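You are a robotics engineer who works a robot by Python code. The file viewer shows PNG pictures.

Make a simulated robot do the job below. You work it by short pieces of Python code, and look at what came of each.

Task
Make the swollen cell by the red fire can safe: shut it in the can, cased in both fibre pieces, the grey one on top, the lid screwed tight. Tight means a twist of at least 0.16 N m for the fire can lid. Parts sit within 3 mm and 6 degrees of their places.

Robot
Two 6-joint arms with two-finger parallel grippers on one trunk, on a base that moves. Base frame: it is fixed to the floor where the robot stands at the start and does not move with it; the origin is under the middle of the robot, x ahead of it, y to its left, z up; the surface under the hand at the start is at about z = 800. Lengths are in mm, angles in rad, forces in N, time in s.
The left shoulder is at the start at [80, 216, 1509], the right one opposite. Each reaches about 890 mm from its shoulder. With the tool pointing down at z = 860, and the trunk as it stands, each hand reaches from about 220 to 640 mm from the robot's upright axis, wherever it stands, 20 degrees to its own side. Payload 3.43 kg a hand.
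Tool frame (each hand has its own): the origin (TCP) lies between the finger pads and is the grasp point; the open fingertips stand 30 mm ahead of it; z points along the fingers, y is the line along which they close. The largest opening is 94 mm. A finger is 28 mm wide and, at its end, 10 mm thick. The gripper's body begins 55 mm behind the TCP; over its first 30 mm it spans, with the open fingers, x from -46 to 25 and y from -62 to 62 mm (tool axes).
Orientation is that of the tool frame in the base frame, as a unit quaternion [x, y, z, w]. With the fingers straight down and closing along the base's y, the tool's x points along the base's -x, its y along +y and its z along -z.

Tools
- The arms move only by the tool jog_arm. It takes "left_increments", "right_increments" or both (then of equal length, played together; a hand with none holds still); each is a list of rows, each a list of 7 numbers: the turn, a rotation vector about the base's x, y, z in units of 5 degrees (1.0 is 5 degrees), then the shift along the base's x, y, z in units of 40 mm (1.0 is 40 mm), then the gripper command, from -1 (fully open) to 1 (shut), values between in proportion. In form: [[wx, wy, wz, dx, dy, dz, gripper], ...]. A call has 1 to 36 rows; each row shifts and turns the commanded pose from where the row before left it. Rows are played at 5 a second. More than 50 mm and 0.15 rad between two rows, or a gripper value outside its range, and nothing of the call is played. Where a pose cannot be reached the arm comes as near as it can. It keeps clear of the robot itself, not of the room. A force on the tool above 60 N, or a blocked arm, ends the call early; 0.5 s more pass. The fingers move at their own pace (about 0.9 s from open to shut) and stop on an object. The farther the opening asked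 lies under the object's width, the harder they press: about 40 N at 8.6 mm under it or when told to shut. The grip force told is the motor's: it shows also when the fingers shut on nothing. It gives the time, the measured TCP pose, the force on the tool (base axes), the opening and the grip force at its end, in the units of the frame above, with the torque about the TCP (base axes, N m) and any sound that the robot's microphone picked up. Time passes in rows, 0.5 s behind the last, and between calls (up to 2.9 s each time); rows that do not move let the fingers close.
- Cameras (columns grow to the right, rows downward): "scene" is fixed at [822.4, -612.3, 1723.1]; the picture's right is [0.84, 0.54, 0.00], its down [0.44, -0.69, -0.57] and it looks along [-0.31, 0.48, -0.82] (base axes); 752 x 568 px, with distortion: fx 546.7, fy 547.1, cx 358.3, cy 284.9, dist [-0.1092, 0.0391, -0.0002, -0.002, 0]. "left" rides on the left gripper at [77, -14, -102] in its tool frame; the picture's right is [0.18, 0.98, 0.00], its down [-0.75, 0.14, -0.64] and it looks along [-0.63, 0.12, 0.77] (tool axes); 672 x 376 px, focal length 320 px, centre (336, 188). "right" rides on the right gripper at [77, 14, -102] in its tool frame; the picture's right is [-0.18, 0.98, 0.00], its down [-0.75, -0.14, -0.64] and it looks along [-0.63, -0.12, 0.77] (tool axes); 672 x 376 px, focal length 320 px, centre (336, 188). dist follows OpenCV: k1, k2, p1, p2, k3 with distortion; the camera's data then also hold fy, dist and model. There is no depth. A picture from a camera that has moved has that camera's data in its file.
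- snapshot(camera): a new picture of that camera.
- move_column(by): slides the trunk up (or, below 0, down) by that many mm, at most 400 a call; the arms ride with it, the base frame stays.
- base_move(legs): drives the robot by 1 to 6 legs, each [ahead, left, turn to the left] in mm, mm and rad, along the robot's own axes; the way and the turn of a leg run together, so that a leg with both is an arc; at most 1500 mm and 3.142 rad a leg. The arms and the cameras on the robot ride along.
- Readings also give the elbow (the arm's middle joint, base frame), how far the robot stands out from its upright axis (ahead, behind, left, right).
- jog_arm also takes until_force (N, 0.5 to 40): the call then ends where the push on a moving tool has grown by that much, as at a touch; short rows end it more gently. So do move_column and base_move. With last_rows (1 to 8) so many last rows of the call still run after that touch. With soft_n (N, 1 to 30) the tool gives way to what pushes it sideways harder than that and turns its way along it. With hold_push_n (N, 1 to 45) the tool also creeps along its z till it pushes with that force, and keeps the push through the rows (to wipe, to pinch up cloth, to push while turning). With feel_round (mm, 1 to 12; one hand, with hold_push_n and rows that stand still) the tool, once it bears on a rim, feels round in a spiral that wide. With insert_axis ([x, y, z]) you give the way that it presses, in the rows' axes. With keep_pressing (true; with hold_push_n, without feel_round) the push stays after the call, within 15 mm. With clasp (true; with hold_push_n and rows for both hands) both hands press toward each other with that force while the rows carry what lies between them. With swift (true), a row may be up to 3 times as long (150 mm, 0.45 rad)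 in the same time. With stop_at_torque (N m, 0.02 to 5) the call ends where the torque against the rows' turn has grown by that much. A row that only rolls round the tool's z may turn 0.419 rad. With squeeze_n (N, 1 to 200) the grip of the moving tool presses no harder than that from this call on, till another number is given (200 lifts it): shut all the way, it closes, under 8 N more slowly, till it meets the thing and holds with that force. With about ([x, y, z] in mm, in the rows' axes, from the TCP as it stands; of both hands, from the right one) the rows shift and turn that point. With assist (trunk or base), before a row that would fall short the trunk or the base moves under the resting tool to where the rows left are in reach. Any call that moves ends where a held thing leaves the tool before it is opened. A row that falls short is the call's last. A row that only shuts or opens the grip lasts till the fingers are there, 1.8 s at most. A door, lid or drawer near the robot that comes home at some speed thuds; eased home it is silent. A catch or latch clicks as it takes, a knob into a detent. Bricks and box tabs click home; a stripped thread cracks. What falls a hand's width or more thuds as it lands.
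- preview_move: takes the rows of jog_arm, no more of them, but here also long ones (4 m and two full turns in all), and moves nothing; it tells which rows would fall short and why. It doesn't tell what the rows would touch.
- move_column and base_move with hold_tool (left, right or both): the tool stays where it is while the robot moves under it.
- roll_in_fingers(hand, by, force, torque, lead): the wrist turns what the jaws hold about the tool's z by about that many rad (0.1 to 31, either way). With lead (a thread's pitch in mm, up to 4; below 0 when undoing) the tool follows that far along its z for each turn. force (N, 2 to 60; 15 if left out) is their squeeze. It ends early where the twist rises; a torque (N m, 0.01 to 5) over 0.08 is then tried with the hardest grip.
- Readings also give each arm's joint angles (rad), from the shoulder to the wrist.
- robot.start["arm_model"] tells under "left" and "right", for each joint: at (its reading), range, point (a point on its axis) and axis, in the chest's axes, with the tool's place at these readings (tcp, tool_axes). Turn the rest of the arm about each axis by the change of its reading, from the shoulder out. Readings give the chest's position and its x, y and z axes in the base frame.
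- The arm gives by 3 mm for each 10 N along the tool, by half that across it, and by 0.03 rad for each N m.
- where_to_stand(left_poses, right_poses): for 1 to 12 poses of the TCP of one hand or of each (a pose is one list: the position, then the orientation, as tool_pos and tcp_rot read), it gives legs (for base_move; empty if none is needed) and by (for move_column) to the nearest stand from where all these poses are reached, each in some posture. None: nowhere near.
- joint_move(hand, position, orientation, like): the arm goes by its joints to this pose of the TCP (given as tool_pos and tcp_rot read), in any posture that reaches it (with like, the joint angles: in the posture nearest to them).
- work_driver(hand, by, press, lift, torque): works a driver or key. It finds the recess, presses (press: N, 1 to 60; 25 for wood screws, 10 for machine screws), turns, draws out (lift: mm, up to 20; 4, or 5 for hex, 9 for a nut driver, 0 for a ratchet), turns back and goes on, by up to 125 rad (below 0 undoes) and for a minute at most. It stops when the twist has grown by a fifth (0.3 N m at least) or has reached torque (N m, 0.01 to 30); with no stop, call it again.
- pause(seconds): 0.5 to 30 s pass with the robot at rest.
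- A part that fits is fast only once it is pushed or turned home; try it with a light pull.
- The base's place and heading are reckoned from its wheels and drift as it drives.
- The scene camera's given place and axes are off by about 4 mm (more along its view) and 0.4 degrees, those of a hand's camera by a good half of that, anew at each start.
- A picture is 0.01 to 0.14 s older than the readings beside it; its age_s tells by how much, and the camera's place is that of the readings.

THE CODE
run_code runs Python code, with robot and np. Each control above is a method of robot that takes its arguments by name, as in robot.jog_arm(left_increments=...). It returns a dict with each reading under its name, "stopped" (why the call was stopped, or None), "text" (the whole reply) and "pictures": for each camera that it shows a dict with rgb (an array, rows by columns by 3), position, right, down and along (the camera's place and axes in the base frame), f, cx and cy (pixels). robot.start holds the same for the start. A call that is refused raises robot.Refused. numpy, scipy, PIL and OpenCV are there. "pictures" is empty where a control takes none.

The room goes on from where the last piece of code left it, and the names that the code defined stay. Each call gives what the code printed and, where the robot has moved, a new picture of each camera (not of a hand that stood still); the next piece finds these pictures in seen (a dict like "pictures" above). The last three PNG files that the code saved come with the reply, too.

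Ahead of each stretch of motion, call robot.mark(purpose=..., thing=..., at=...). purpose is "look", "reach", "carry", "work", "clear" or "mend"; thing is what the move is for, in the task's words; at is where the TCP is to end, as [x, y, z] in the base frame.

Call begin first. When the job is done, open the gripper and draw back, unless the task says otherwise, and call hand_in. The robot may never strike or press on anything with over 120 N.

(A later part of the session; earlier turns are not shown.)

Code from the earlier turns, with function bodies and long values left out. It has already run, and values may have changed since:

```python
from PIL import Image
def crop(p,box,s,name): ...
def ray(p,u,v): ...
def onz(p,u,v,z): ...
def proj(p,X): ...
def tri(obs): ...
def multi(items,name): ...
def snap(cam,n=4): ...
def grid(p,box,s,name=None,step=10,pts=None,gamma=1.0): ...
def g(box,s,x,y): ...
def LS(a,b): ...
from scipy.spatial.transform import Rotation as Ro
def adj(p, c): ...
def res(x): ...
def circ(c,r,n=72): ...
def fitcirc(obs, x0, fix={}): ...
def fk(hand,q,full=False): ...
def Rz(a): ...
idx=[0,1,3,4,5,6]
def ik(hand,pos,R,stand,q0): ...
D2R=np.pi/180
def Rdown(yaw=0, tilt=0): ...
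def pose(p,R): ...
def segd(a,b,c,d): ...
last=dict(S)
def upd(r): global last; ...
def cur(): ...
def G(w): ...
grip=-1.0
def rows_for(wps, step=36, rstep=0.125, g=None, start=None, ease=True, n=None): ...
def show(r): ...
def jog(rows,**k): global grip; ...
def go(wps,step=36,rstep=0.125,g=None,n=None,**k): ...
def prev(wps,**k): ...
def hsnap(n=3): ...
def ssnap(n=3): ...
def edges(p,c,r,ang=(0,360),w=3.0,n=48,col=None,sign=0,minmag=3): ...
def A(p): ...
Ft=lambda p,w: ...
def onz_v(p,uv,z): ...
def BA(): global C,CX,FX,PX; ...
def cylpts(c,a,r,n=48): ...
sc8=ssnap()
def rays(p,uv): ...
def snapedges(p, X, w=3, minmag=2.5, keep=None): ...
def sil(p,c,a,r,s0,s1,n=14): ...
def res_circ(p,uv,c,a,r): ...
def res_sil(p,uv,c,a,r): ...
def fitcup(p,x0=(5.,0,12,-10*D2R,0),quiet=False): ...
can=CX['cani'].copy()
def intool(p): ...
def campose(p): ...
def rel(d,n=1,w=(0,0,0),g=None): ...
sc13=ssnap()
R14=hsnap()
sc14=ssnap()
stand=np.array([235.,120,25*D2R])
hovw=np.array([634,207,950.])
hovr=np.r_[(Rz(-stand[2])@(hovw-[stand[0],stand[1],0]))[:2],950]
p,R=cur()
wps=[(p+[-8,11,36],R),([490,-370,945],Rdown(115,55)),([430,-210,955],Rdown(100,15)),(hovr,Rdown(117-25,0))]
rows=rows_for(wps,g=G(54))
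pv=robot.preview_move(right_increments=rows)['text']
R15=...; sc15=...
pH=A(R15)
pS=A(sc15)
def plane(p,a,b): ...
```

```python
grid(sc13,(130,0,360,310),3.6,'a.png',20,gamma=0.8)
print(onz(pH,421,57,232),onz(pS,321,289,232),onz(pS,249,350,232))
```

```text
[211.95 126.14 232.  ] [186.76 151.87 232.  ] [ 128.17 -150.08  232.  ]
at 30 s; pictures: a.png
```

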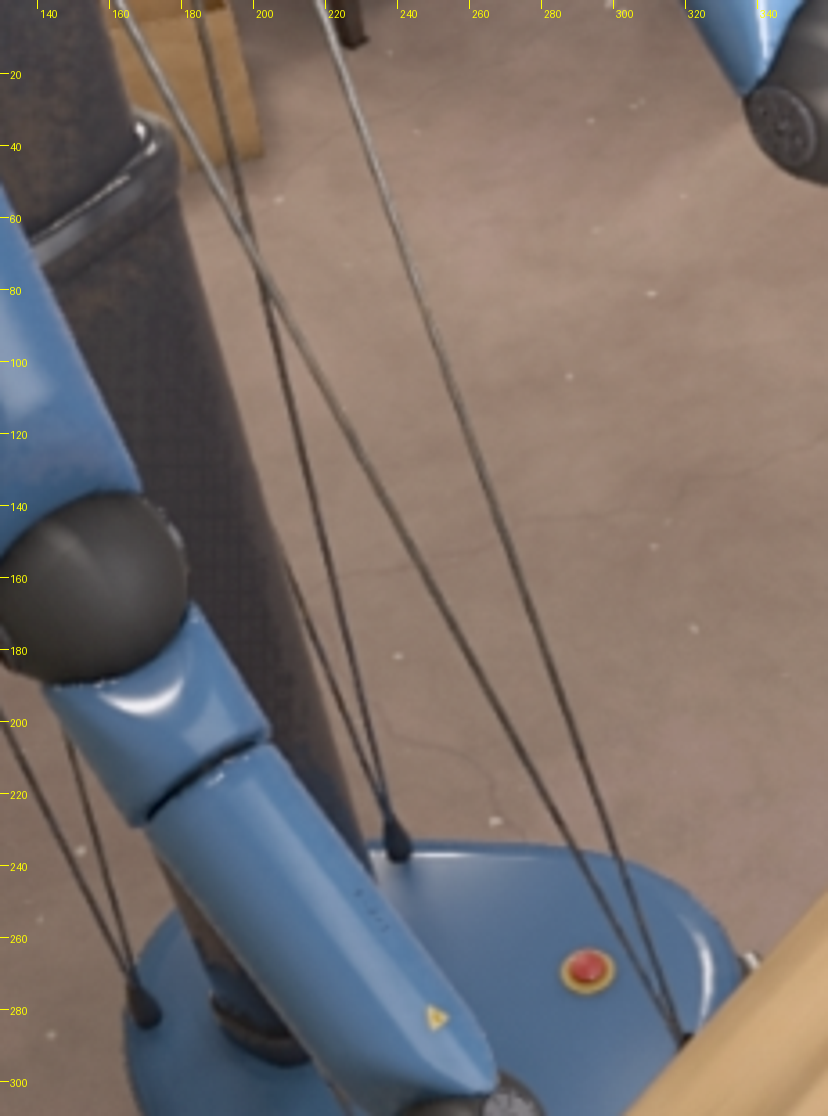

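```python
bb=(130,0)
for h in [((430,63),(672,159)),((430,66),(672,235))]:
    for s_ in [(g(bb,3.6,320,0),g(bb,3.6,665,1000)),(g(bb,3.6,128,20),g(bb,3.6,652,1000))]:
        n1,d1=plane(pH,*h);n2,d2=plane(pS,*s_)
        print([np.linalg.solve(np.array([n1,n2,[0,0,1]]),[d1,d2,z]) for z in (230,500,790,1200)])
print(onz(pS,*g(bb,3.6,400,855),215),onz(pH,580,57,215),tri([(pS,*g(bb,3.6,400,855)),(pH,582,57)]))
```

```text
[array([168.19, 156.53, 230.  ]), array([257.85,  40.42, 500.  ]), array([354.15, -84.3 , 790.  ]), array([ 490.31, -260.62, 1200.  ])]
[array([ 56.77, 217.48, 230.  ]), array([ 69.62, 143.39, 500.  ]), array([ 83.42,  63.8 , 790.  ]), array([ 102.92,  -48.71, 1200.  ])]
[array([ 645.31, -232.06,  230.  ]), array([385.33, -63.41, 500.  ]), array([106.09, 117.75, 790.  ]), array([-288.7 ,  373.86, 1200.  ])]
[array([255.08,  96.79, 230.  ]), array([322.73, -10.66, 500.  ]), array([ 395.4 , -126.07,  790.  ]), array([ 498.14, -289.23, 1200.  ])]
[-187.54  189.43  215.  ] [-193.71  194.02  215.  ] (array([-198.15,  195.81,  207.65]), [4.81, 4.81])
at 30 s; pictures: none, as the robot has not moved
```

```python
robot.mark(purpose='reach',thing='swollen cell',at=[634,207,950])
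r=upd(robot.base_move(legs=[[258,66,0.436]]));show(r);print(r['robot x, y, heading'],r['left_tool_pos'],r['stands out'])
R16=hsnap();sc16=ssnap();L16=snap('left',2);L16['cam']='left'
Image.fromarray(R16['rgb']).resize((1344,752),Image.BICUBIC).save('a.png')
```

```text
stop: None | pos [634.1 201.9 952.2] z [-0.007, -0.0, -1.0] x [0.445, -0.896, -0.003] | F [0.7, 0.4, 0.6] T [0.0, 0.0, 0.05] | open 35.7 0.0 | q [-0.372, -0.017, 0.0, 1.927, 0.005, -1.916, -1.229] | chest [233.9, 118.0, 1448.8]
[234.0, 119.0, 0.43] [721.0, 532.5, 1059.5] [659.0, 404.0, 368.0, 373.0]
at 33 s; pictures: scene, right, left, a.png
```

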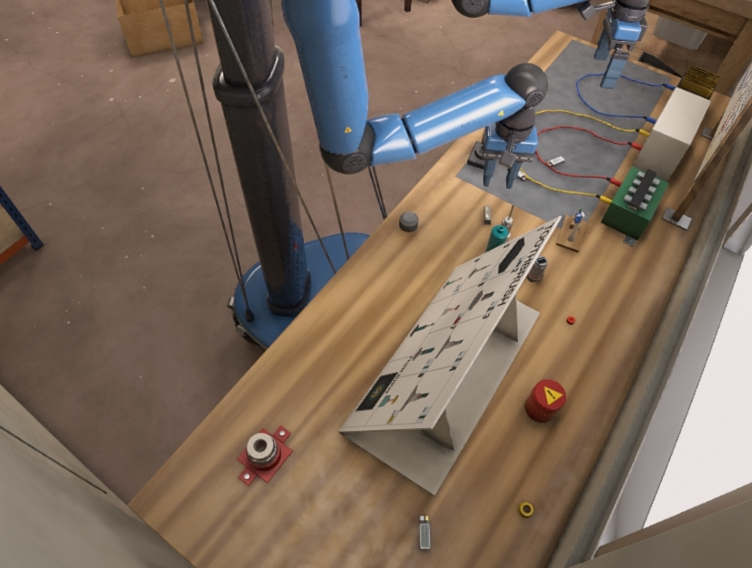

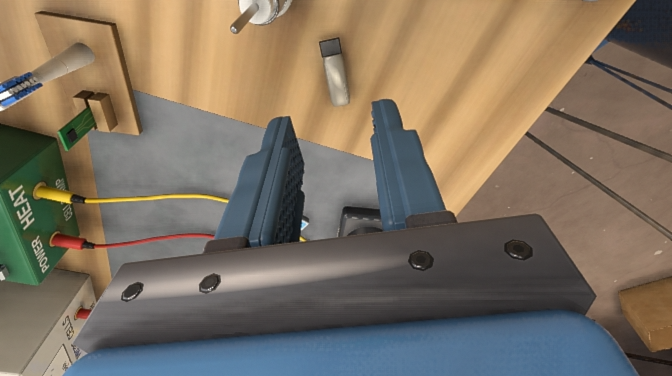

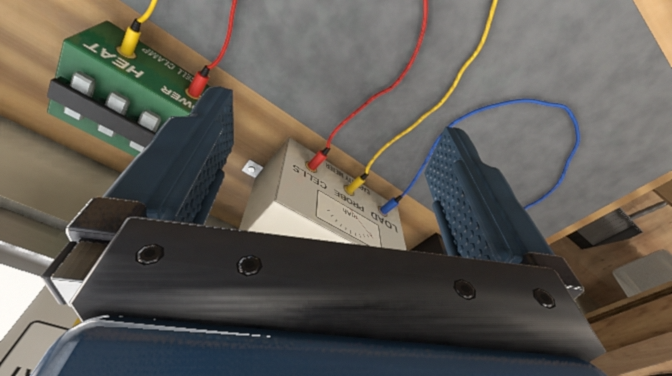

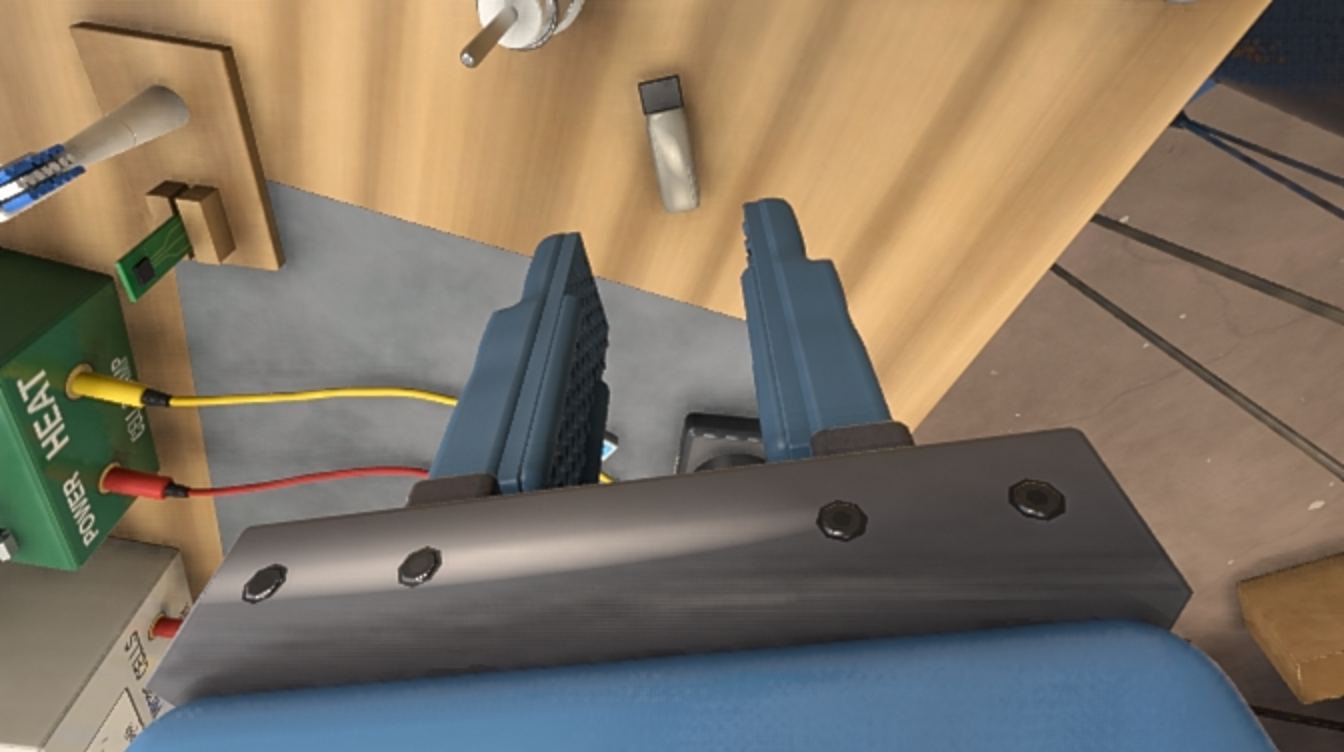

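```python
pH=A(R16)
print('motor tip',onz(pH,*g((0,0),2,468,60),PX['motor'][2]),PX['motor'])
print('wood',onz(pH,*g((0,0),2,226,51),PX['wood'][2]),PX['wood'])
grid(R16,(300,25,370,115),10,'a.png',10)
def tp(p,X): return proj(A(p),p['tcp']+np.atleast_2d(np.array(X,float))@p['R'].T)
mk=[[77,14,-102]]
box=[[x,y,z] for x in (-46,25) for y in (-62,62) for z in (-55,-85)]
ims=[]
for p,bx in ((sc15,(250,130,360,250)),(sc16,(460,90,570,210))):
    ims.append(grid(p,bx,6.5,pts=[(tp(p,mk),(255,0,0)),(tp(p,box),(0,255,0))],gamma=0.7))
o=Image.new('RGB',(1430,780));o.paste(ims[0],(0,0));o.paste(ims[1],(715,0));o.save('b.png')
ims=[]
for p,bx in ((sc13,(205,300,315,420)),(sc8,(250,210,360,330))):
    ims.append(grid(p,bx,6.5,pts=[(tp(p,mk),(255,0,0)),(tp(p,box),(0,255,0))],gamma=0.7))
o=Image.new('RGB',(1430,780));o.paste(ims[0],(0,0));o.paste(ims[1],(715,0));o.save('c.png')
```

```text
motor tip [685.4  170.93 912.79] [685.66 173.16 912.79]
wood [792.06 226.   803.32] [792.17 228.5  803.32]
at 33 s; pictures: a.png, b.png, c.png
```

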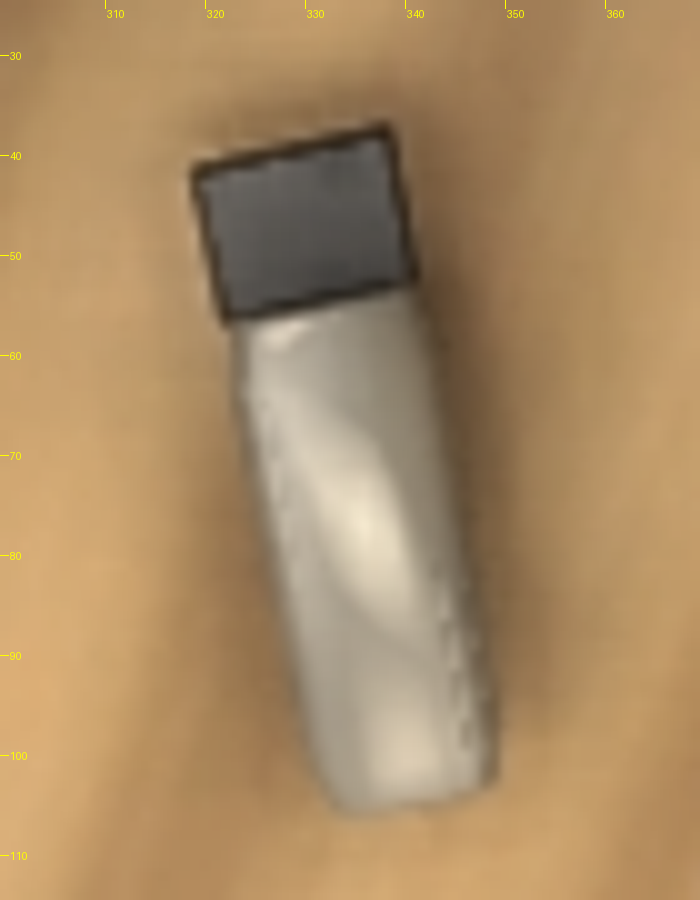

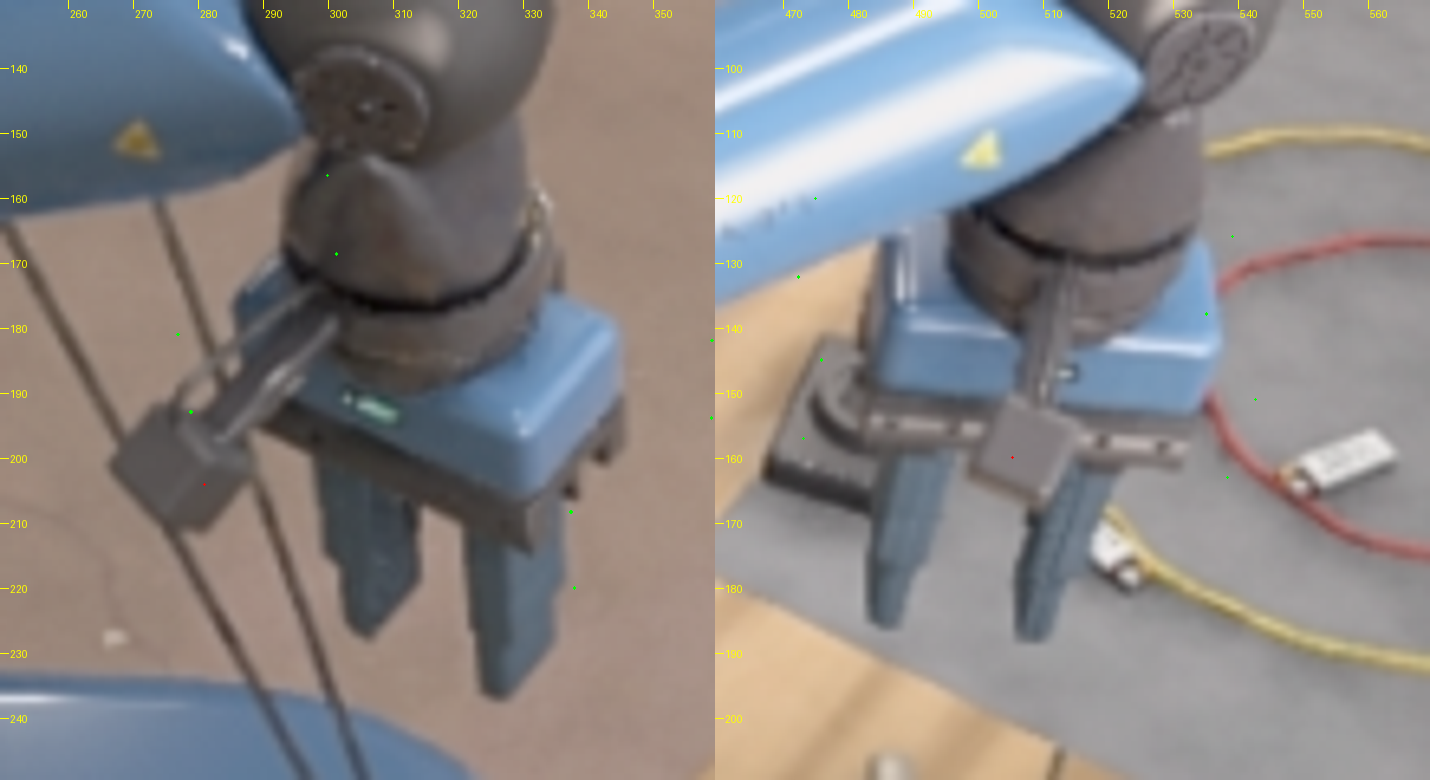

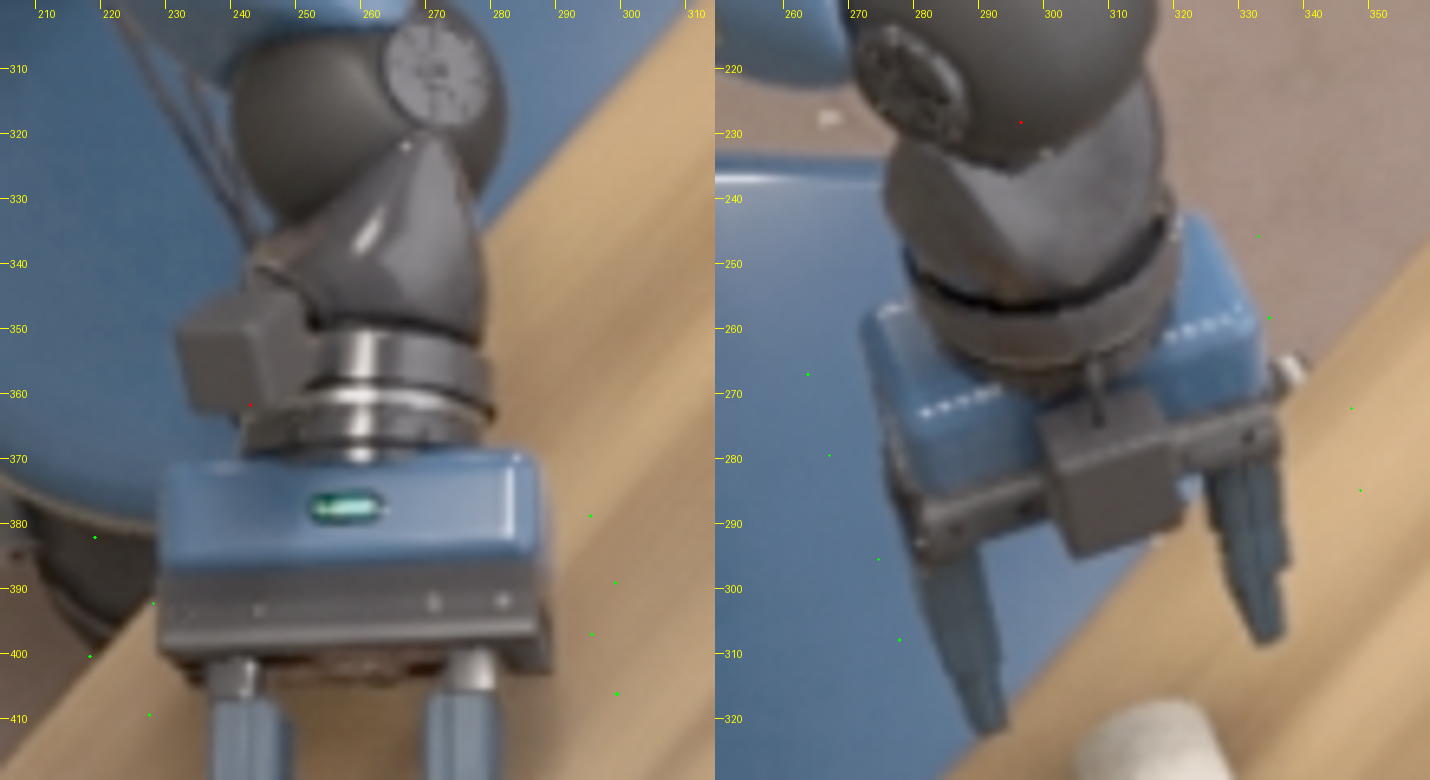

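```python
bc=(300,25)
dk=[g(bc,10,*q) for q in [(191,167),(391,121),(419,283),(222,328)]]
D=np.array([onz(pH,*q,807.5) for q in dk]);far=onz(pH,*g(bc,10,420,808),805)
print(D,far)
end=(D[0]+D[1])/2;u=(end-far)[:2];Lc=np.linalg.norm(u);u/=Lc;hdc=np.degrees(np.arctan2(u[1],u[0]));print(Lc,hdc,np.linalg.norm(D[0]-D[1]),np.linalg.norm(D[0]-D[3]))
Rc=Rdown(hdc+180,0)
gc=np.r_[end[:2]-3*u,830]
print(gc,Rc.T@(np.array([685.4,171,913])-gc),Rc.T@(np.array([691.5,90.5,920])-gc))
robot.mark(purpose='reach',thing='swollen cell',at=[float(v) for v in gc])
go([(gc+[0,0,80],Rc),(gc+[0,0,26],Rc)],step=26,g=G(30))
R17=hsnap();sc17=ssnap()
grid(R17,(285,70,395,200),7.5,'a.png',10)
grid(sc17,(450,140,560,260),7,'b.png',10)
```

```text
[[647.8  195.04 807.5 ]
 [634.7  188.05 807.5 ]
 [629.54 198.28 807.5 ]
 [642.82 205.45 807.5 ]] [617.12 239.53 805.  ]
53.71234916983906 -63.30280712346573 14.847979249085235 11.542216461599915
[639.9  194.22 830.  ] [ 41.19 -30.21 -83.  ] [115.85   0.5  -90.  ]
stop: None | pos [639.4 194.2 853.7] z [-0.003, 0.002, -1.0] x [0.455, -0.89, -0.003] | F [0.2, -0.3, 0.3] T [-0.03, 0.0, -0.03] | open 29.3 0.0 | q [-0.344, -0.045, 0.0, 1.653, 0.003, -1.607, -1.267] | chest [235.1, 117.6, 1448.6]
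   ["right joints allow a turn about the tool's z of: [4.189, -1.745]"]
at 35 s; pictures: scene, right, a.png, b.png
```

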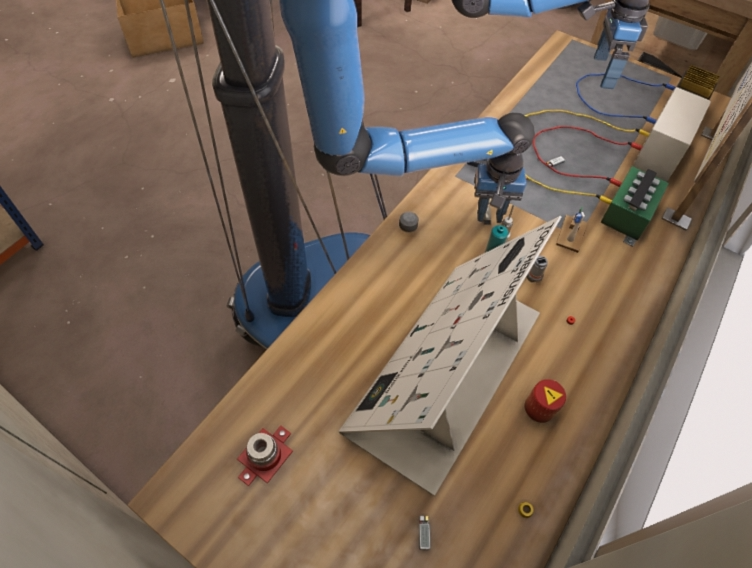

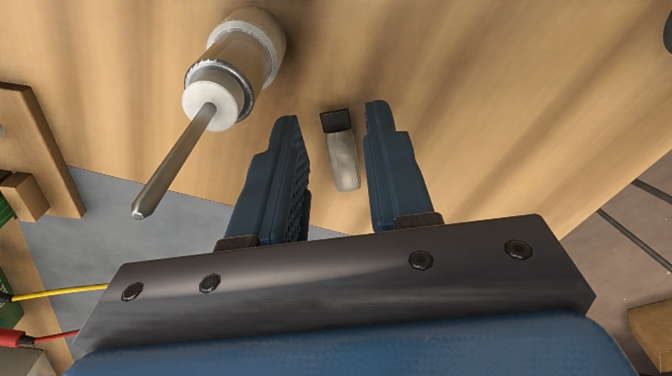

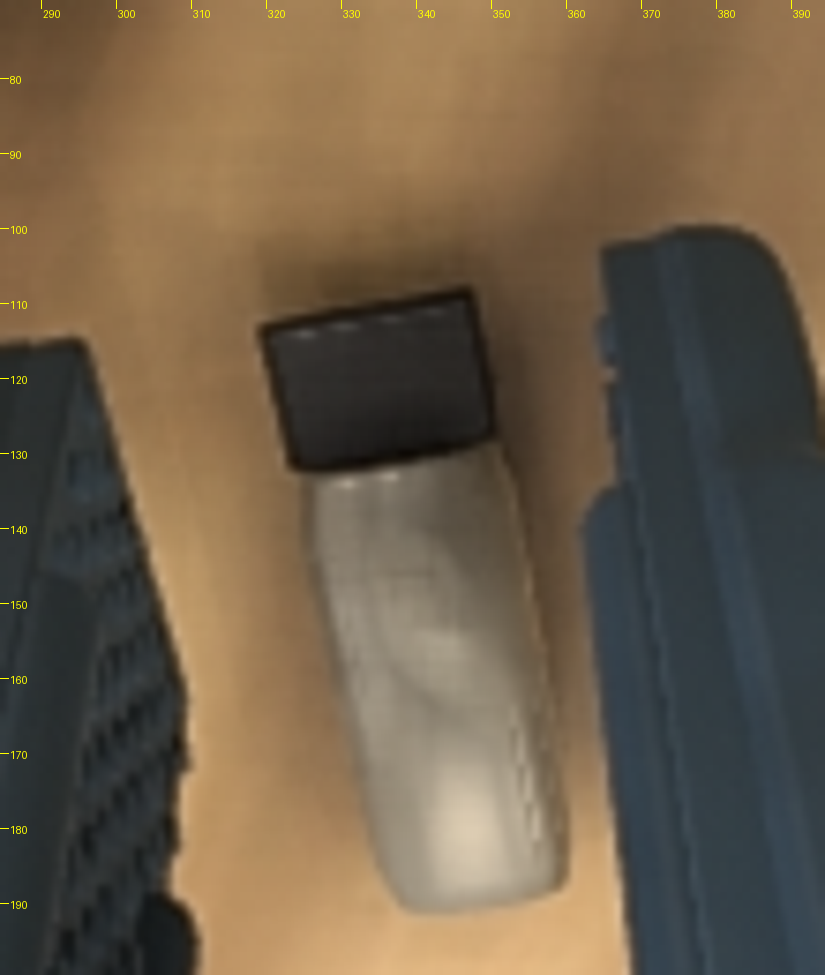

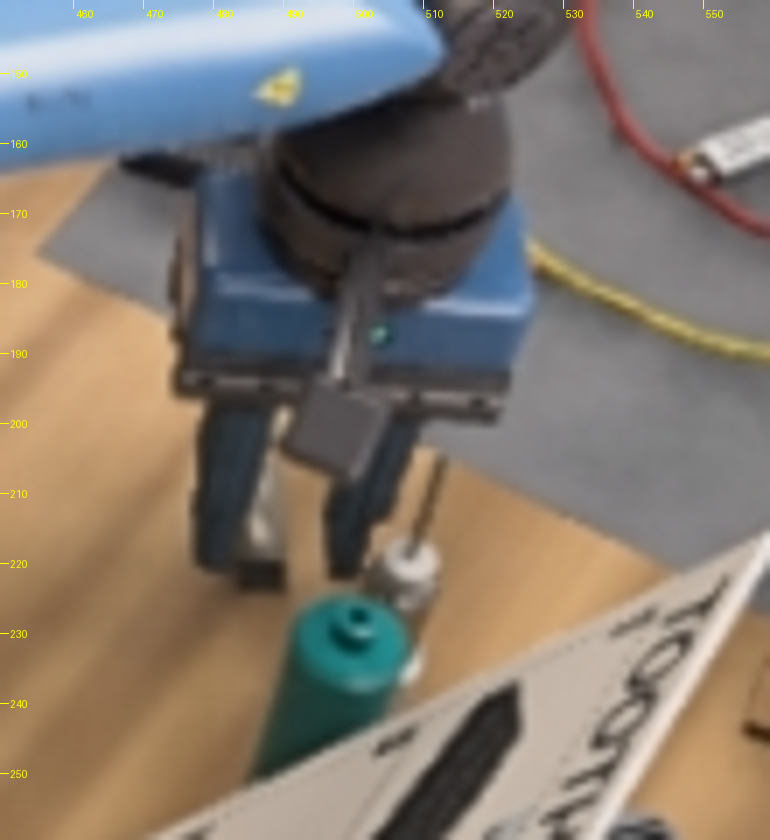

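```python
b7=(285,70);p17=A(R17)
for n,a16,a17 in [('jL',(222,328),(291,470)),('jR',(419,283),(497,440)),('eLtop',(196,175),(265,343)),('eRtop',(388,130),(474,305)),('eLbot',(191,167),(260,326)),('far',(420,808),(480,908))]:
    print(n,*tri([(pH,*g(bc,10,*a16)),(p17,*g(b7,7.5,*a17))]))
print('motor',tri([(pH,*g((0,0),2,468,60)),(p17,139,213)]))
print('wood',tri([(pH,*g((0,0),2,226,51)),(p17,24,91)]))
q=intool(R17)
for z in (45,47,49): print(z,[onz(q,*g(b7,7.5,*a17),z) for a17 in [(265,343),(474,305),(291,470),(497,440),(480,908)]])
print(campose(R17)[0],R17['tcp'])
```

```text
jL [642.29 207.71 800.28] [0.16, 0.16]
jR [628.96 199.53 803.05] [0.13, 0.13]
eLtop [647.06 196.5  803.68] [0.14, 0.14]
eRtop [634.21 189.34 804.46] [0.3, 0.3]
eLbot [647.44 196.94 800.51] [0.15, 0.15]
far [617.64 238.26 807.87] [0.09, 0.09]
motor (array([685.51, 171.13, 912.18]), [0.02, 0.02])
wood (array([792.75, 226.54, 802.01]), [0.03, 0.03])
45 [array([ 4.3 , -7.43, 45.  ]), array([ 4.49,  6.84, 45.  ]), array([-5.53, -7.73, 45.  ]), array([-5.79,  6.79, 45.  ]), array([-47.58,  -1.08,  45.  ])]
47 [array([ 3.32, -7.73, 47.  ]), array([ 3.51,  6.73, 47.  ]), array([-6.65, -8.03, 47.  ]), array([-6.91,  6.68, 47.  ]), array([-49.27,  -1.29,  47.  ])]
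49 [array([ 2.33, -8.03, 49.  ]), array([ 2.53,  6.62, 49.  ]), array([-7.76, -8.34, 49.  ]), array([-8.04,  6.58, 49.  ]), array([-50.96,  -1.51,  49.  ])]
[639.11 193.91 854.39] [639.4 194.2 853.7]
at 35 s; pictures: none, as the robot has not moved
```

```python
p,R=cur()
d=R@np.array([-1.0,-0.7,0]);d[2]=-24.5
jog(rel(d*0.8,4)+rel(d*0.2,2),until_force=3)
R18=hsnap()
```

```text
stop: None | pos [640.  195.2 830.2] z [-0.002, 0.004, -1.0] x [0.455, -0.89, -0.004] | F [-0.4, 0.2, -0.6] T [-0.01, 0.0, 0.0] | open 29.3 0.1 | q [-0.346, -0.035, 0.0, 1.566, 0.003, -1.531, -1.265] | chest [235.0, 117.5, 1448.6]
   ["right joints allow a turn about the tool's z of: [4.189, -1.745]"]
at 36 s; pictures: scene, right
```

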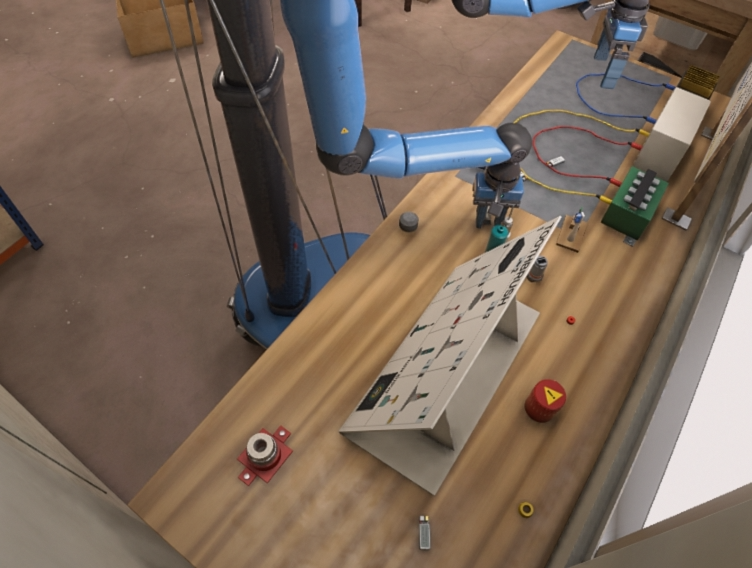

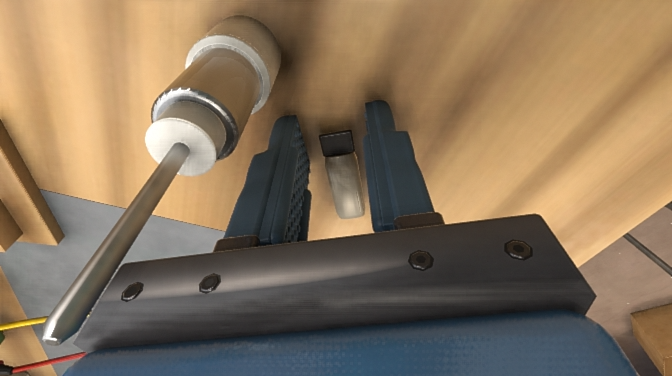

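```python
jog(rel([0,0,0],3,g=1.0),squeeze_n=20)
R19=hsnap()
robot.mark(purpose='carry',thing='swollen cell',at=[541,-445,905])
jog(rel([0,0,3],1)+rel([-2,4,22],3))
R20=hsnap()
a1=grid(R19,(290,90,390,235),6.5);b1=grid(R20,(290,90,390,235),6.5)
o=Image.new('RGB',(1300,943));o.paste(a1,(0,0));o.paste(b1,(650,0));o.save('a.png')
```

```text
stop: None | pos [639.8 195.2 829.9] z [-0.002, 0.001, -1.0] x [0.455, -0.89, -0.002] | F [0.6, 0.1, 0.6] T [0.02, -0.01, -0.01] | open 15.0 18.0 | q [-0.347, -0.035, 0.0, 1.564, 0.002, -1.531, -1.264] | chest [235.0, 117.5, 1448.6]
   ["right joints allow a turn about the tool's z of: [4.189, -1.745]"]
stop: None | pos [638.  198.7 855.3] z [-0.002, 0.001, -1.0] x [0.455, -0.89, -0.002] | F [0.5, -0.7, -0.3] T [0.0, -0.01, 0.02] | open 15.0 18.2 | q [-0.36, -0.038, 0.0, 1.648, 0.002, -1.609, -1.251] | chest [234.9, 117.6, 1448.6]
   ["right joints allow a turn about the tool's z of: [4.189, -1.745]"]
at 39 s; pictures: scene, right, a.png
```

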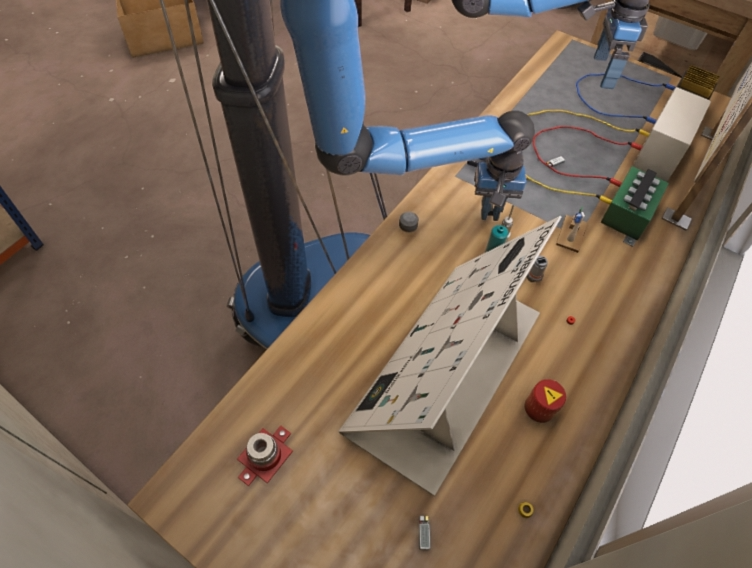

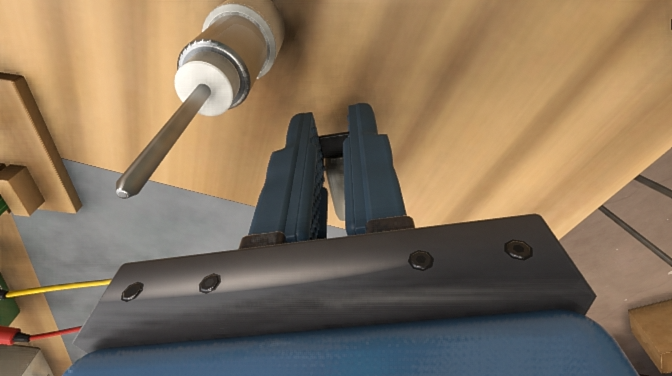

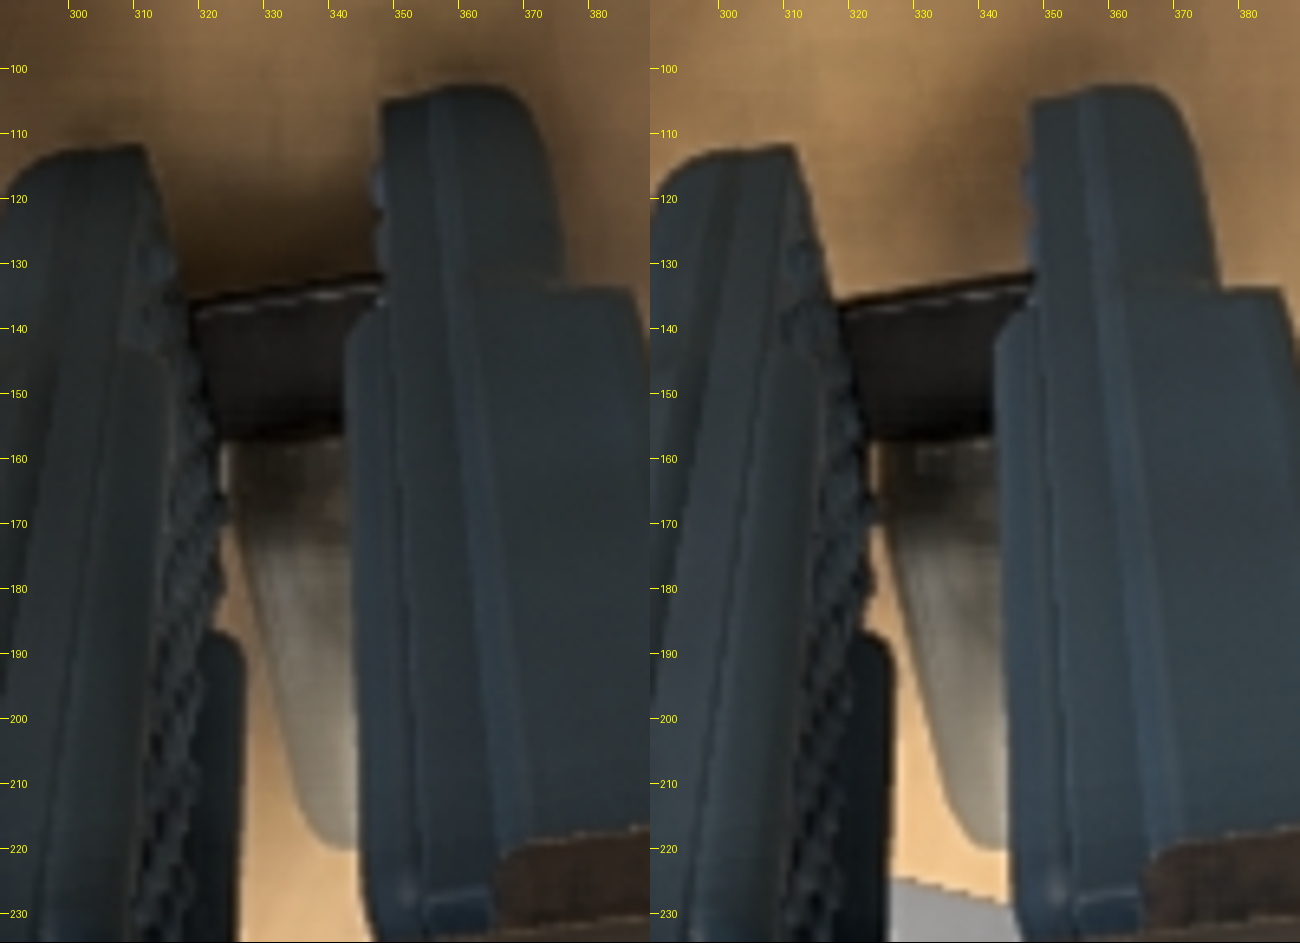

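```python
st2=(234.,119,0.43,1448.6)
celltool=np.array([-48.,0,25.5])   # foot of the cell
canN=np.array([540.5,-471.8,856])
Ri=Rdown(90,90)
pre=canN+[0,0,11]-Ri@celltool
p,R=cur()
wps=[([612,192,905],R),([545,110,940],Rdown(112,5)),([515,-80,950],Rdown(102,22)),([520,-270,948],Rdown(93,52)),([536,-400,930],Rdown(90,82)),(pre,Ri)]
rows=rows_for(wps,step=38);print(len(rows),pre)
def playout(rows,start=None):
    p,R=start or cur();out=[]
    for r_ in rows:
        p=p+np.array(r_[3:6])*40;R=Ro.from_rotvec(np.array(r_[:3])*5*D2R).as_matrix()@R;out.append((p,R))
    return out
def boardd(X):
    # distance to the board's face (a rectangle)
    X=np.atleast_2d(X);o=np.array([623.,-370,803]);e1=np.array([11.,419,0]);e2=np.array([152.,-3,260])
    s=np.clip((X-o)@e1/(e1@e1),0,1);t=np.clip((X-o)@e2/(e2@e2),0,1)
    return np.linalg.norm(X-o-s[:,None]*e1-t[:,None]*e2,axis=1)
handpts=np.array([[x,y,z] for x in (-25,25) for y in (-50,50) for z in (-55,-100)]+[[x,y,z] for x in (-46,) for y in (-15,15) for z in (-60,-100)]+[[x,y,30] for x in (-14,14) for y in (-45,45)]+[[x,y,z] for x in (68,101) for y in (0,30) for z in (-94,-126)])
def check(rows,st,extra=None,every=2):
    q=last['right_joint angles']
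    for i,(p,R) in enumerate(playout(rows)):
        q,e,J=ik('right',p,R,st,q)
        H=p+(handpts if extra is None else np.vstack([handpts,extra]))@R.T
        fa=J[4]+np.linspace(0,1,25)[:,None]*(J[5]-J[4])
        if i%every==0 or i==len(rows)-1: print(i,p.round(),q[idx],round(e,1),'elb',J[3].round(),'hand-board',round(boardd(H).min()),'zmin',round(H[:,2].min()),'fore-board',round(boardd(fa).min()))
check(rows,st2,[celltool])
print(robot.preview_move(right_increments=rows)['text'])
```

```text
22 [ 540.5 -446.3  915. ]
0 [632. 198. 869.] [-0.37 -0.05  1.7   0.   -1.65 -1.25] 0.0 elb [ 409.  -30. 1085.] hand-board 74 zmin 839 fore-board 202
2 [599. 184. 915.] [-0.42 -0.13  1.93 -0.01 -1.81 -1.18] 0.0 elb [ 389.  -53. 1085.] hand-board 109 zmin 885 fore-board 237
4 [550. 122. 938.] [-0.45 -0.33  2.17 -0.07 -1.87 -1.1 ] 0.0 elb [ 344. -108. 1094.] hand-board 114 zmin 907 fore-board 265
6 [530.  54. 945.] [-0.39 -0.49  2.28 -0.17 -1.89 -1.12] 0.0 elb [ 304. -144. 1111.] hand-board 105 zmin 911 fore-board 276
8 [518. -23. 949.] [-0.21 -0.64  2.35 -0.28 -1.82 -1.25] 0.0 elb [ 247. -154. 1136.] hand-board 117 zmin 911 fore-board 285
10 [515. -99. 950.] [ 0.15 -0.72  2.36 -0.44 -1.67 -1.52] 0.0 elb [ 192. -103. 1153.] hand-board 119 zmin 907 fore-board 283
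12 [ 516. -177.  949.] [ 0.53 -0.72  2.29 -0.63 -1.44 -1.76] 0.0 elb [ 186.  -23. 1152.] hand-board 115 zmin 900 fore-board 268
14 [ 519. -251.  948.] [ 0.87 -0.65  2.17 -0.8  -1.16 -1.89] 0.0 elb [ 225.   38. 1138.] hand-board 111 zmin 895 fore-board 246
16 [ 524. -315.  945.] [ 1.07 -0.55  1.98 -1.06 -0.92 -1.78] 0.0 elb [ 270.   50. 1120.] hand-board 105 zmin 891 fore-board 216
18 [ 533. -374.  935.] [ 1.2  -0.41  1.72 -1.5  -0.76 -1.44] 0.0 elb [ 318.   32. 1101.] hand-board 97 zmin 882 fore-board 175
20 [ 539. -433.  920.] [ 1.34 -0.22  1.38 -2.   -0.74 -0.99] 0.0 elb [ 370.  -10. 1087.] hand-board 77 zmin 871 fore-board 138
21 [ 540. -446.  915.] [ 1.37 -0.17  1.3  -2.11 -0.75 -0.89] 0.0 elb [ 381.  -23. 1085.] hand-board 72 zmin 867 fore-board 131
right hand would fall short: row 12, 13, 14, 15, 16, 17, 18, 19, 20, 21, 22 (row 12: the arm would meet the robot's body; short by 20.0 mm and 0.052 rad; another posture of the arm reaches the last pose; with assist the robot looks for a place from which the rows are in reach)
at 39 s; pictures: scene
```

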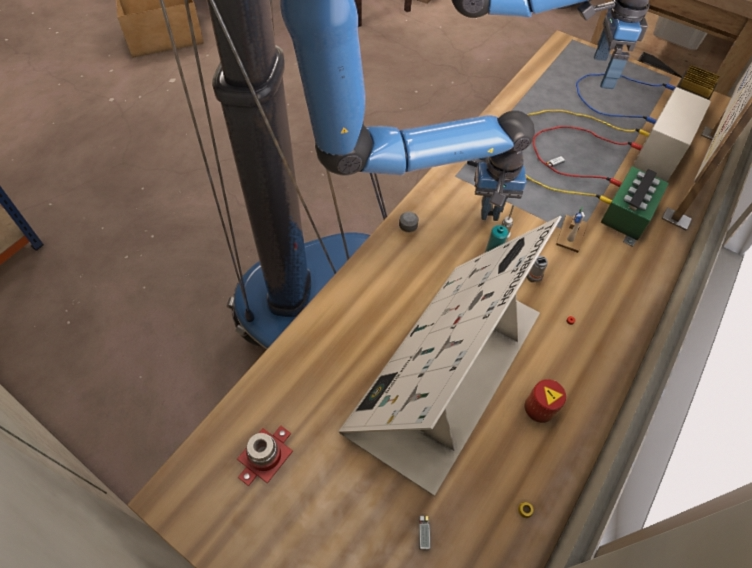

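```python
cands={
'a':[([615,190,905],R),([585,110,945],Rdown(105,0)),([590,-60,948],Rdown(90,3)),([585,-220,945],Rdown(82,20)),([560,-370,935],Rdown(85,58)),([543,-430,922],Rdown(88,82)),(None,Rdown(88,90))],
'b':[([615,190,905],R),([595,110,950],Rdown(105,0)),([605,-60,955],Rdown(90,0)),([600,-240,950],Rdown(80,15)),([570,-390,938],Rdown(82,52)),([546,-440,922],Rdown(85,80)),(None,Rdown(85,90))],
}
for k,w in cands.items():
    Ri=w[-1][1];w[-1]=(canN+[0,0,11]-Ri@celltool,Ri)
    rows=rows_for(w,step=38);print(k,len(rows));check(rows,st2,[celltool]);print(robot.preview_move(right_increments=rows)['text'])
```

```text
a 25
0 [632. 198. 869.] [-0.37 -0.05  1.7   0.   -1.65 -1.25] 0.0 elb [ 409.  -31. 1085.] hand-board 74 zmin 839 fore-board 202
2 [606. 179. 918.] [-0.38 -0.13  1.94  0.   -1.81 -1.18] 0.0 elb [ 389.  -52. 1085.] hand-board 102 zmin 888 fore-board 228
4 [585. 109. 945.] [-0.25 -0.3   2.17 -0.   -1.87 -1.15] 0.0 elb [ 341.  -89. 1092.] hand-board 83 zmin 915 fore-board 226
6 [587.  38. 947.] [ 0.01 -0.4   2.25 -0.02 -1.86 -1.3 ] 0.0 elb [ 299.  -88. 1100.] hand-board 58 zmin 917 fore-board 217
8 [590. -38. 948.] [ 0.35 -0.44  2.28 -0.05 -1.84 -1.54] 0.0 elb [ 274.  -53. 1106.] hand-board 55 zmin 917 fore-board 213
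10 [ 589. -113.  948.] [ 0.63 -0.43  2.26 -0.15 -1.81 -1.76] 0.0 elb [ 281.  -21. 1104.] hand-board 53 zmin 915 fore-board 209
12 [ 587. -188.  946.] [ 0.85 -0.38  2.21 -0.28 -1.73 -1.94] 0.0 elb [ 304.   -3. 1099.] hand-board 52 zmin 908 fore-board 202
14 [ 582. -252.  944.] [ 0.96 -0.35  2.13 -0.43 -1.58 -2.02] 0.0 elb [ 319.    1. 1096.] hand-board 54 zmin 899 fore-board 193
16 [ 573. -311.  940.] [ 1.04 -0.34  2.03 -0.63 -1.34 -2.03] 0.0 elb [ 325.    6. 1095.] hand-board 60 zmin 890 fore-board 183
18 [ 562. -360.  936.] [ 1.12 -0.33  1.89 -0.87 -1.09 -1.94] 0.0 elb [ 333.    9. 1094.] hand-board 68 zmin 882 fore-board 170
20 [ 551. -399.  930.] [ 1.21 -0.3   1.71 -1.21 -0.85 -1.69] 0.0 elb [ 344.    7. 1092.] hand-board 79 zmin 876 fore-board 157
22 [ 543. -431.  922.] [ 1.31 -0.23  1.47 -1.74 -0.74 -1.22] 0.0 elb [ 365.   -7. 1088.] hand-board 75 zmin 871 fore-board 140
24 [ 541. -446.  915.] [ 1.34 -0.16  1.29 -2.05 -0.8  -0.93] 0.0 elb [ 383.  -27. 1085.] hand-board 69 zmin 867 fore-board 124
right hand would fall short: row 10, 11, 12, 13, 14, 15, 16, 17, 18, 19 (row 10: the arm would meet the robot's body; short by 36.0 mm and 0.052 rad; another posture of the arm reaches the last pose; with assist the robot looks for a place from which the rows are in reach)
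b 26
0 [632. 198. 869.] [-0.37 -0.05  1.7   0.   -1.65 -1.25] 0.0 elb [ 409.  -31. 1085.] hand-board 74 zmin 839 fore-board 202
2 [608. 179. 920.] [-0.38 -0.13  1.94  0.   -1.81 -1.18] 0.0 elb [ 390.  -51. 1085.] hand-board 101 zmin 890 fore-board 227
4 [595. 107. 950.] [-0.22 -0.28  2.17  0.   -1.89 -1.18] 0.0 elb [ 346.  -82. 1090.] hand-board 77 zmin 920 fore-board 220
6 [599.  35. 954.] [ 0.06 -0.37  2.25 -0.   -1.88 -1.34] 0.0 elb [ 307.  -78. 1097.] hand-board 50 zmin 924 fore-board 209
8 [605. -41. 955.] [ 0.42 -0.4   2.27 -0.   -1.87 -1.59] 0.0 elb [ 291.  -45. 1100.] hand-board 45 zmin 925 fore-board 203
10 [ 604. -117.  954.] [ 0.69 -0.37  2.25 -0.08 -1.87 -1.81] 0.0 elb [ 303.  -19. 1097.] hand-board 43 zmin 923 fore-board 200
12 [ 602. -193.  952.] [ 0.91 -0.31  2.19 -0.18 -1.81 -1.98] 0.0 elb [ 330.   -9. 1092.] hand-board 42 zmin 918 fore-board 195
14 [ 598. -261.  949.] [ 1.04 -0.25  2.11 -0.31 -1.7  -2.08] 0.0 elb [ 352.  -12. 1089.] hand-board 42 zmin 909 fore-board 187
16 [ 588. -325.  945.] [ 1.11 -0.24  2.01 -0.5  -1.47 -2.12] 0.0 elb [ 358.  -12. 1088.] hand-board 49 zmin 897 fore-board 177
18 [ 574. -378.  940.] [ 1.18 -0.23  1.89 -0.71 -1.2  -2.07] 0.0 elb [ 361.  -11. 1088.] hand-board 64 zmin 887 fore-board 166
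20 [ 561. -411.  933.] [ 1.22 -0.24  1.75 -1.   -0.96 -1.87] 0.0 elb [ 362.   -9. 1088.] hand-board 73 zmin 879 fore-board 153
22 [ 549. -435.  925.] [ 1.28 -0.22  1.55 -1.44 -0.79 -1.49] 0.0 elb [ 369.  -13. 1087.] hand-board 73 zmin 872 fore-board 139
24 [ 543. -445.  917.] [ 1.31 -0.16  1.32 -1.9  -0.84 -1.06] 0.0 elb [ 384.  -29. 1085.] hand-board 66 zmin 868 fore-board 118
25 [ 543. -446.  915.] [ 1.31 -0.14  1.27 -1.98 -0.87 -0.98] 0.0 elb [ 388.  -34. 1085.] hand-board 63 zmin 867 fore-board 113
right hand would fall short: row 10, 11, 12, 13, 14, 15, 16, 17, 18, 19 (row 10: the arm would meet the robot's body; short by 38.0 mm and 0.052 rad; another posture of the arm reaches the last pose; with assist the robot looks for a place from which the rows are in reach)
at 39 s; pictures: scene
```

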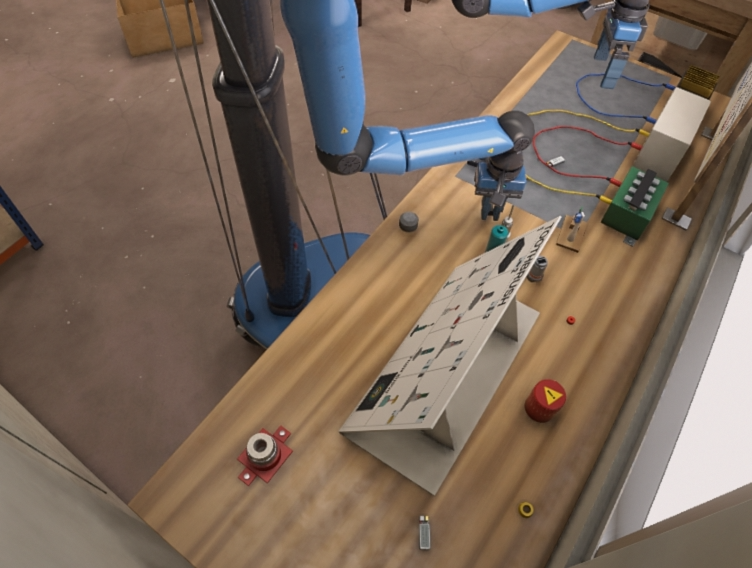

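```python
def world_fk(q,st):
    t,Rt=fk('right',q);B=Rz(st[2]);return B@t+[st[0],st[1],st[3]],B@Rt
def long_rows(wps):
    p,R=cur();rows=[]
    for p2,R2 in wps:
        rows.append([*map(float,Ro.from_matrix(R2@R.T).as_rotvec()/(5*D2R)),*map(float,(np.array(p2)-p)/40),grip]);p,R=np.array(p2),R2
    return rows
def qq(j1,j2,j4,j7=-1.5): return np.array([j1,j2,0,j4,0,-(j2+j4),j7])
for j1 in (0.3,0.5,0.7,0.9,1.1,1.3,1.5):
    out=[]
    for j2 in (-0.5,-0.4,-0.3,-0.25,-0.2,-0.15,-0.1,0.0):
        wps=[world_fk(qq(-0.36,0.2,1.6),st2),world_fk(qq(j1/2,0.2,1.6),st2),world_fk(qq(j1,0.2,1.6),st2),world_fk(qq(j1,j2,1.9),st2)]
        t=robot.preview_move(right_increments=long_rows(wps))['text']
        out.append('ok' if t.startswith('every') else 'X')
    print(j1,out)
print(t)
```

```text
0.3 ['ok', 'ok', 'ok', 'ok', 'ok', 'ok', 'ok', 'ok']
0.5 ['X', 'X', 'ok', 'ok', 'ok', 'ok', 'ok', 'ok']
0.7 ['X', 'X', 'X', 'ok', 'ok', 'ok', 'ok', 'ok']
0.9 ['X', 'X', 'X', 'X', 'ok', 'ok', 'ok', 'ok']
1.1 ['X', 'X', 'X', 'X', 'ok', 'ok', 'ok', 'ok']
1.3 ['X', 'X', 'X', 'X', 'ok', 'ok', 'ok', 'ok']
1.5 ['X', 'X', 'X', 'ok', 'ok', 'ok', 'ok', 'ok']
every row is in reach
at 39 s; pictures: scene
```

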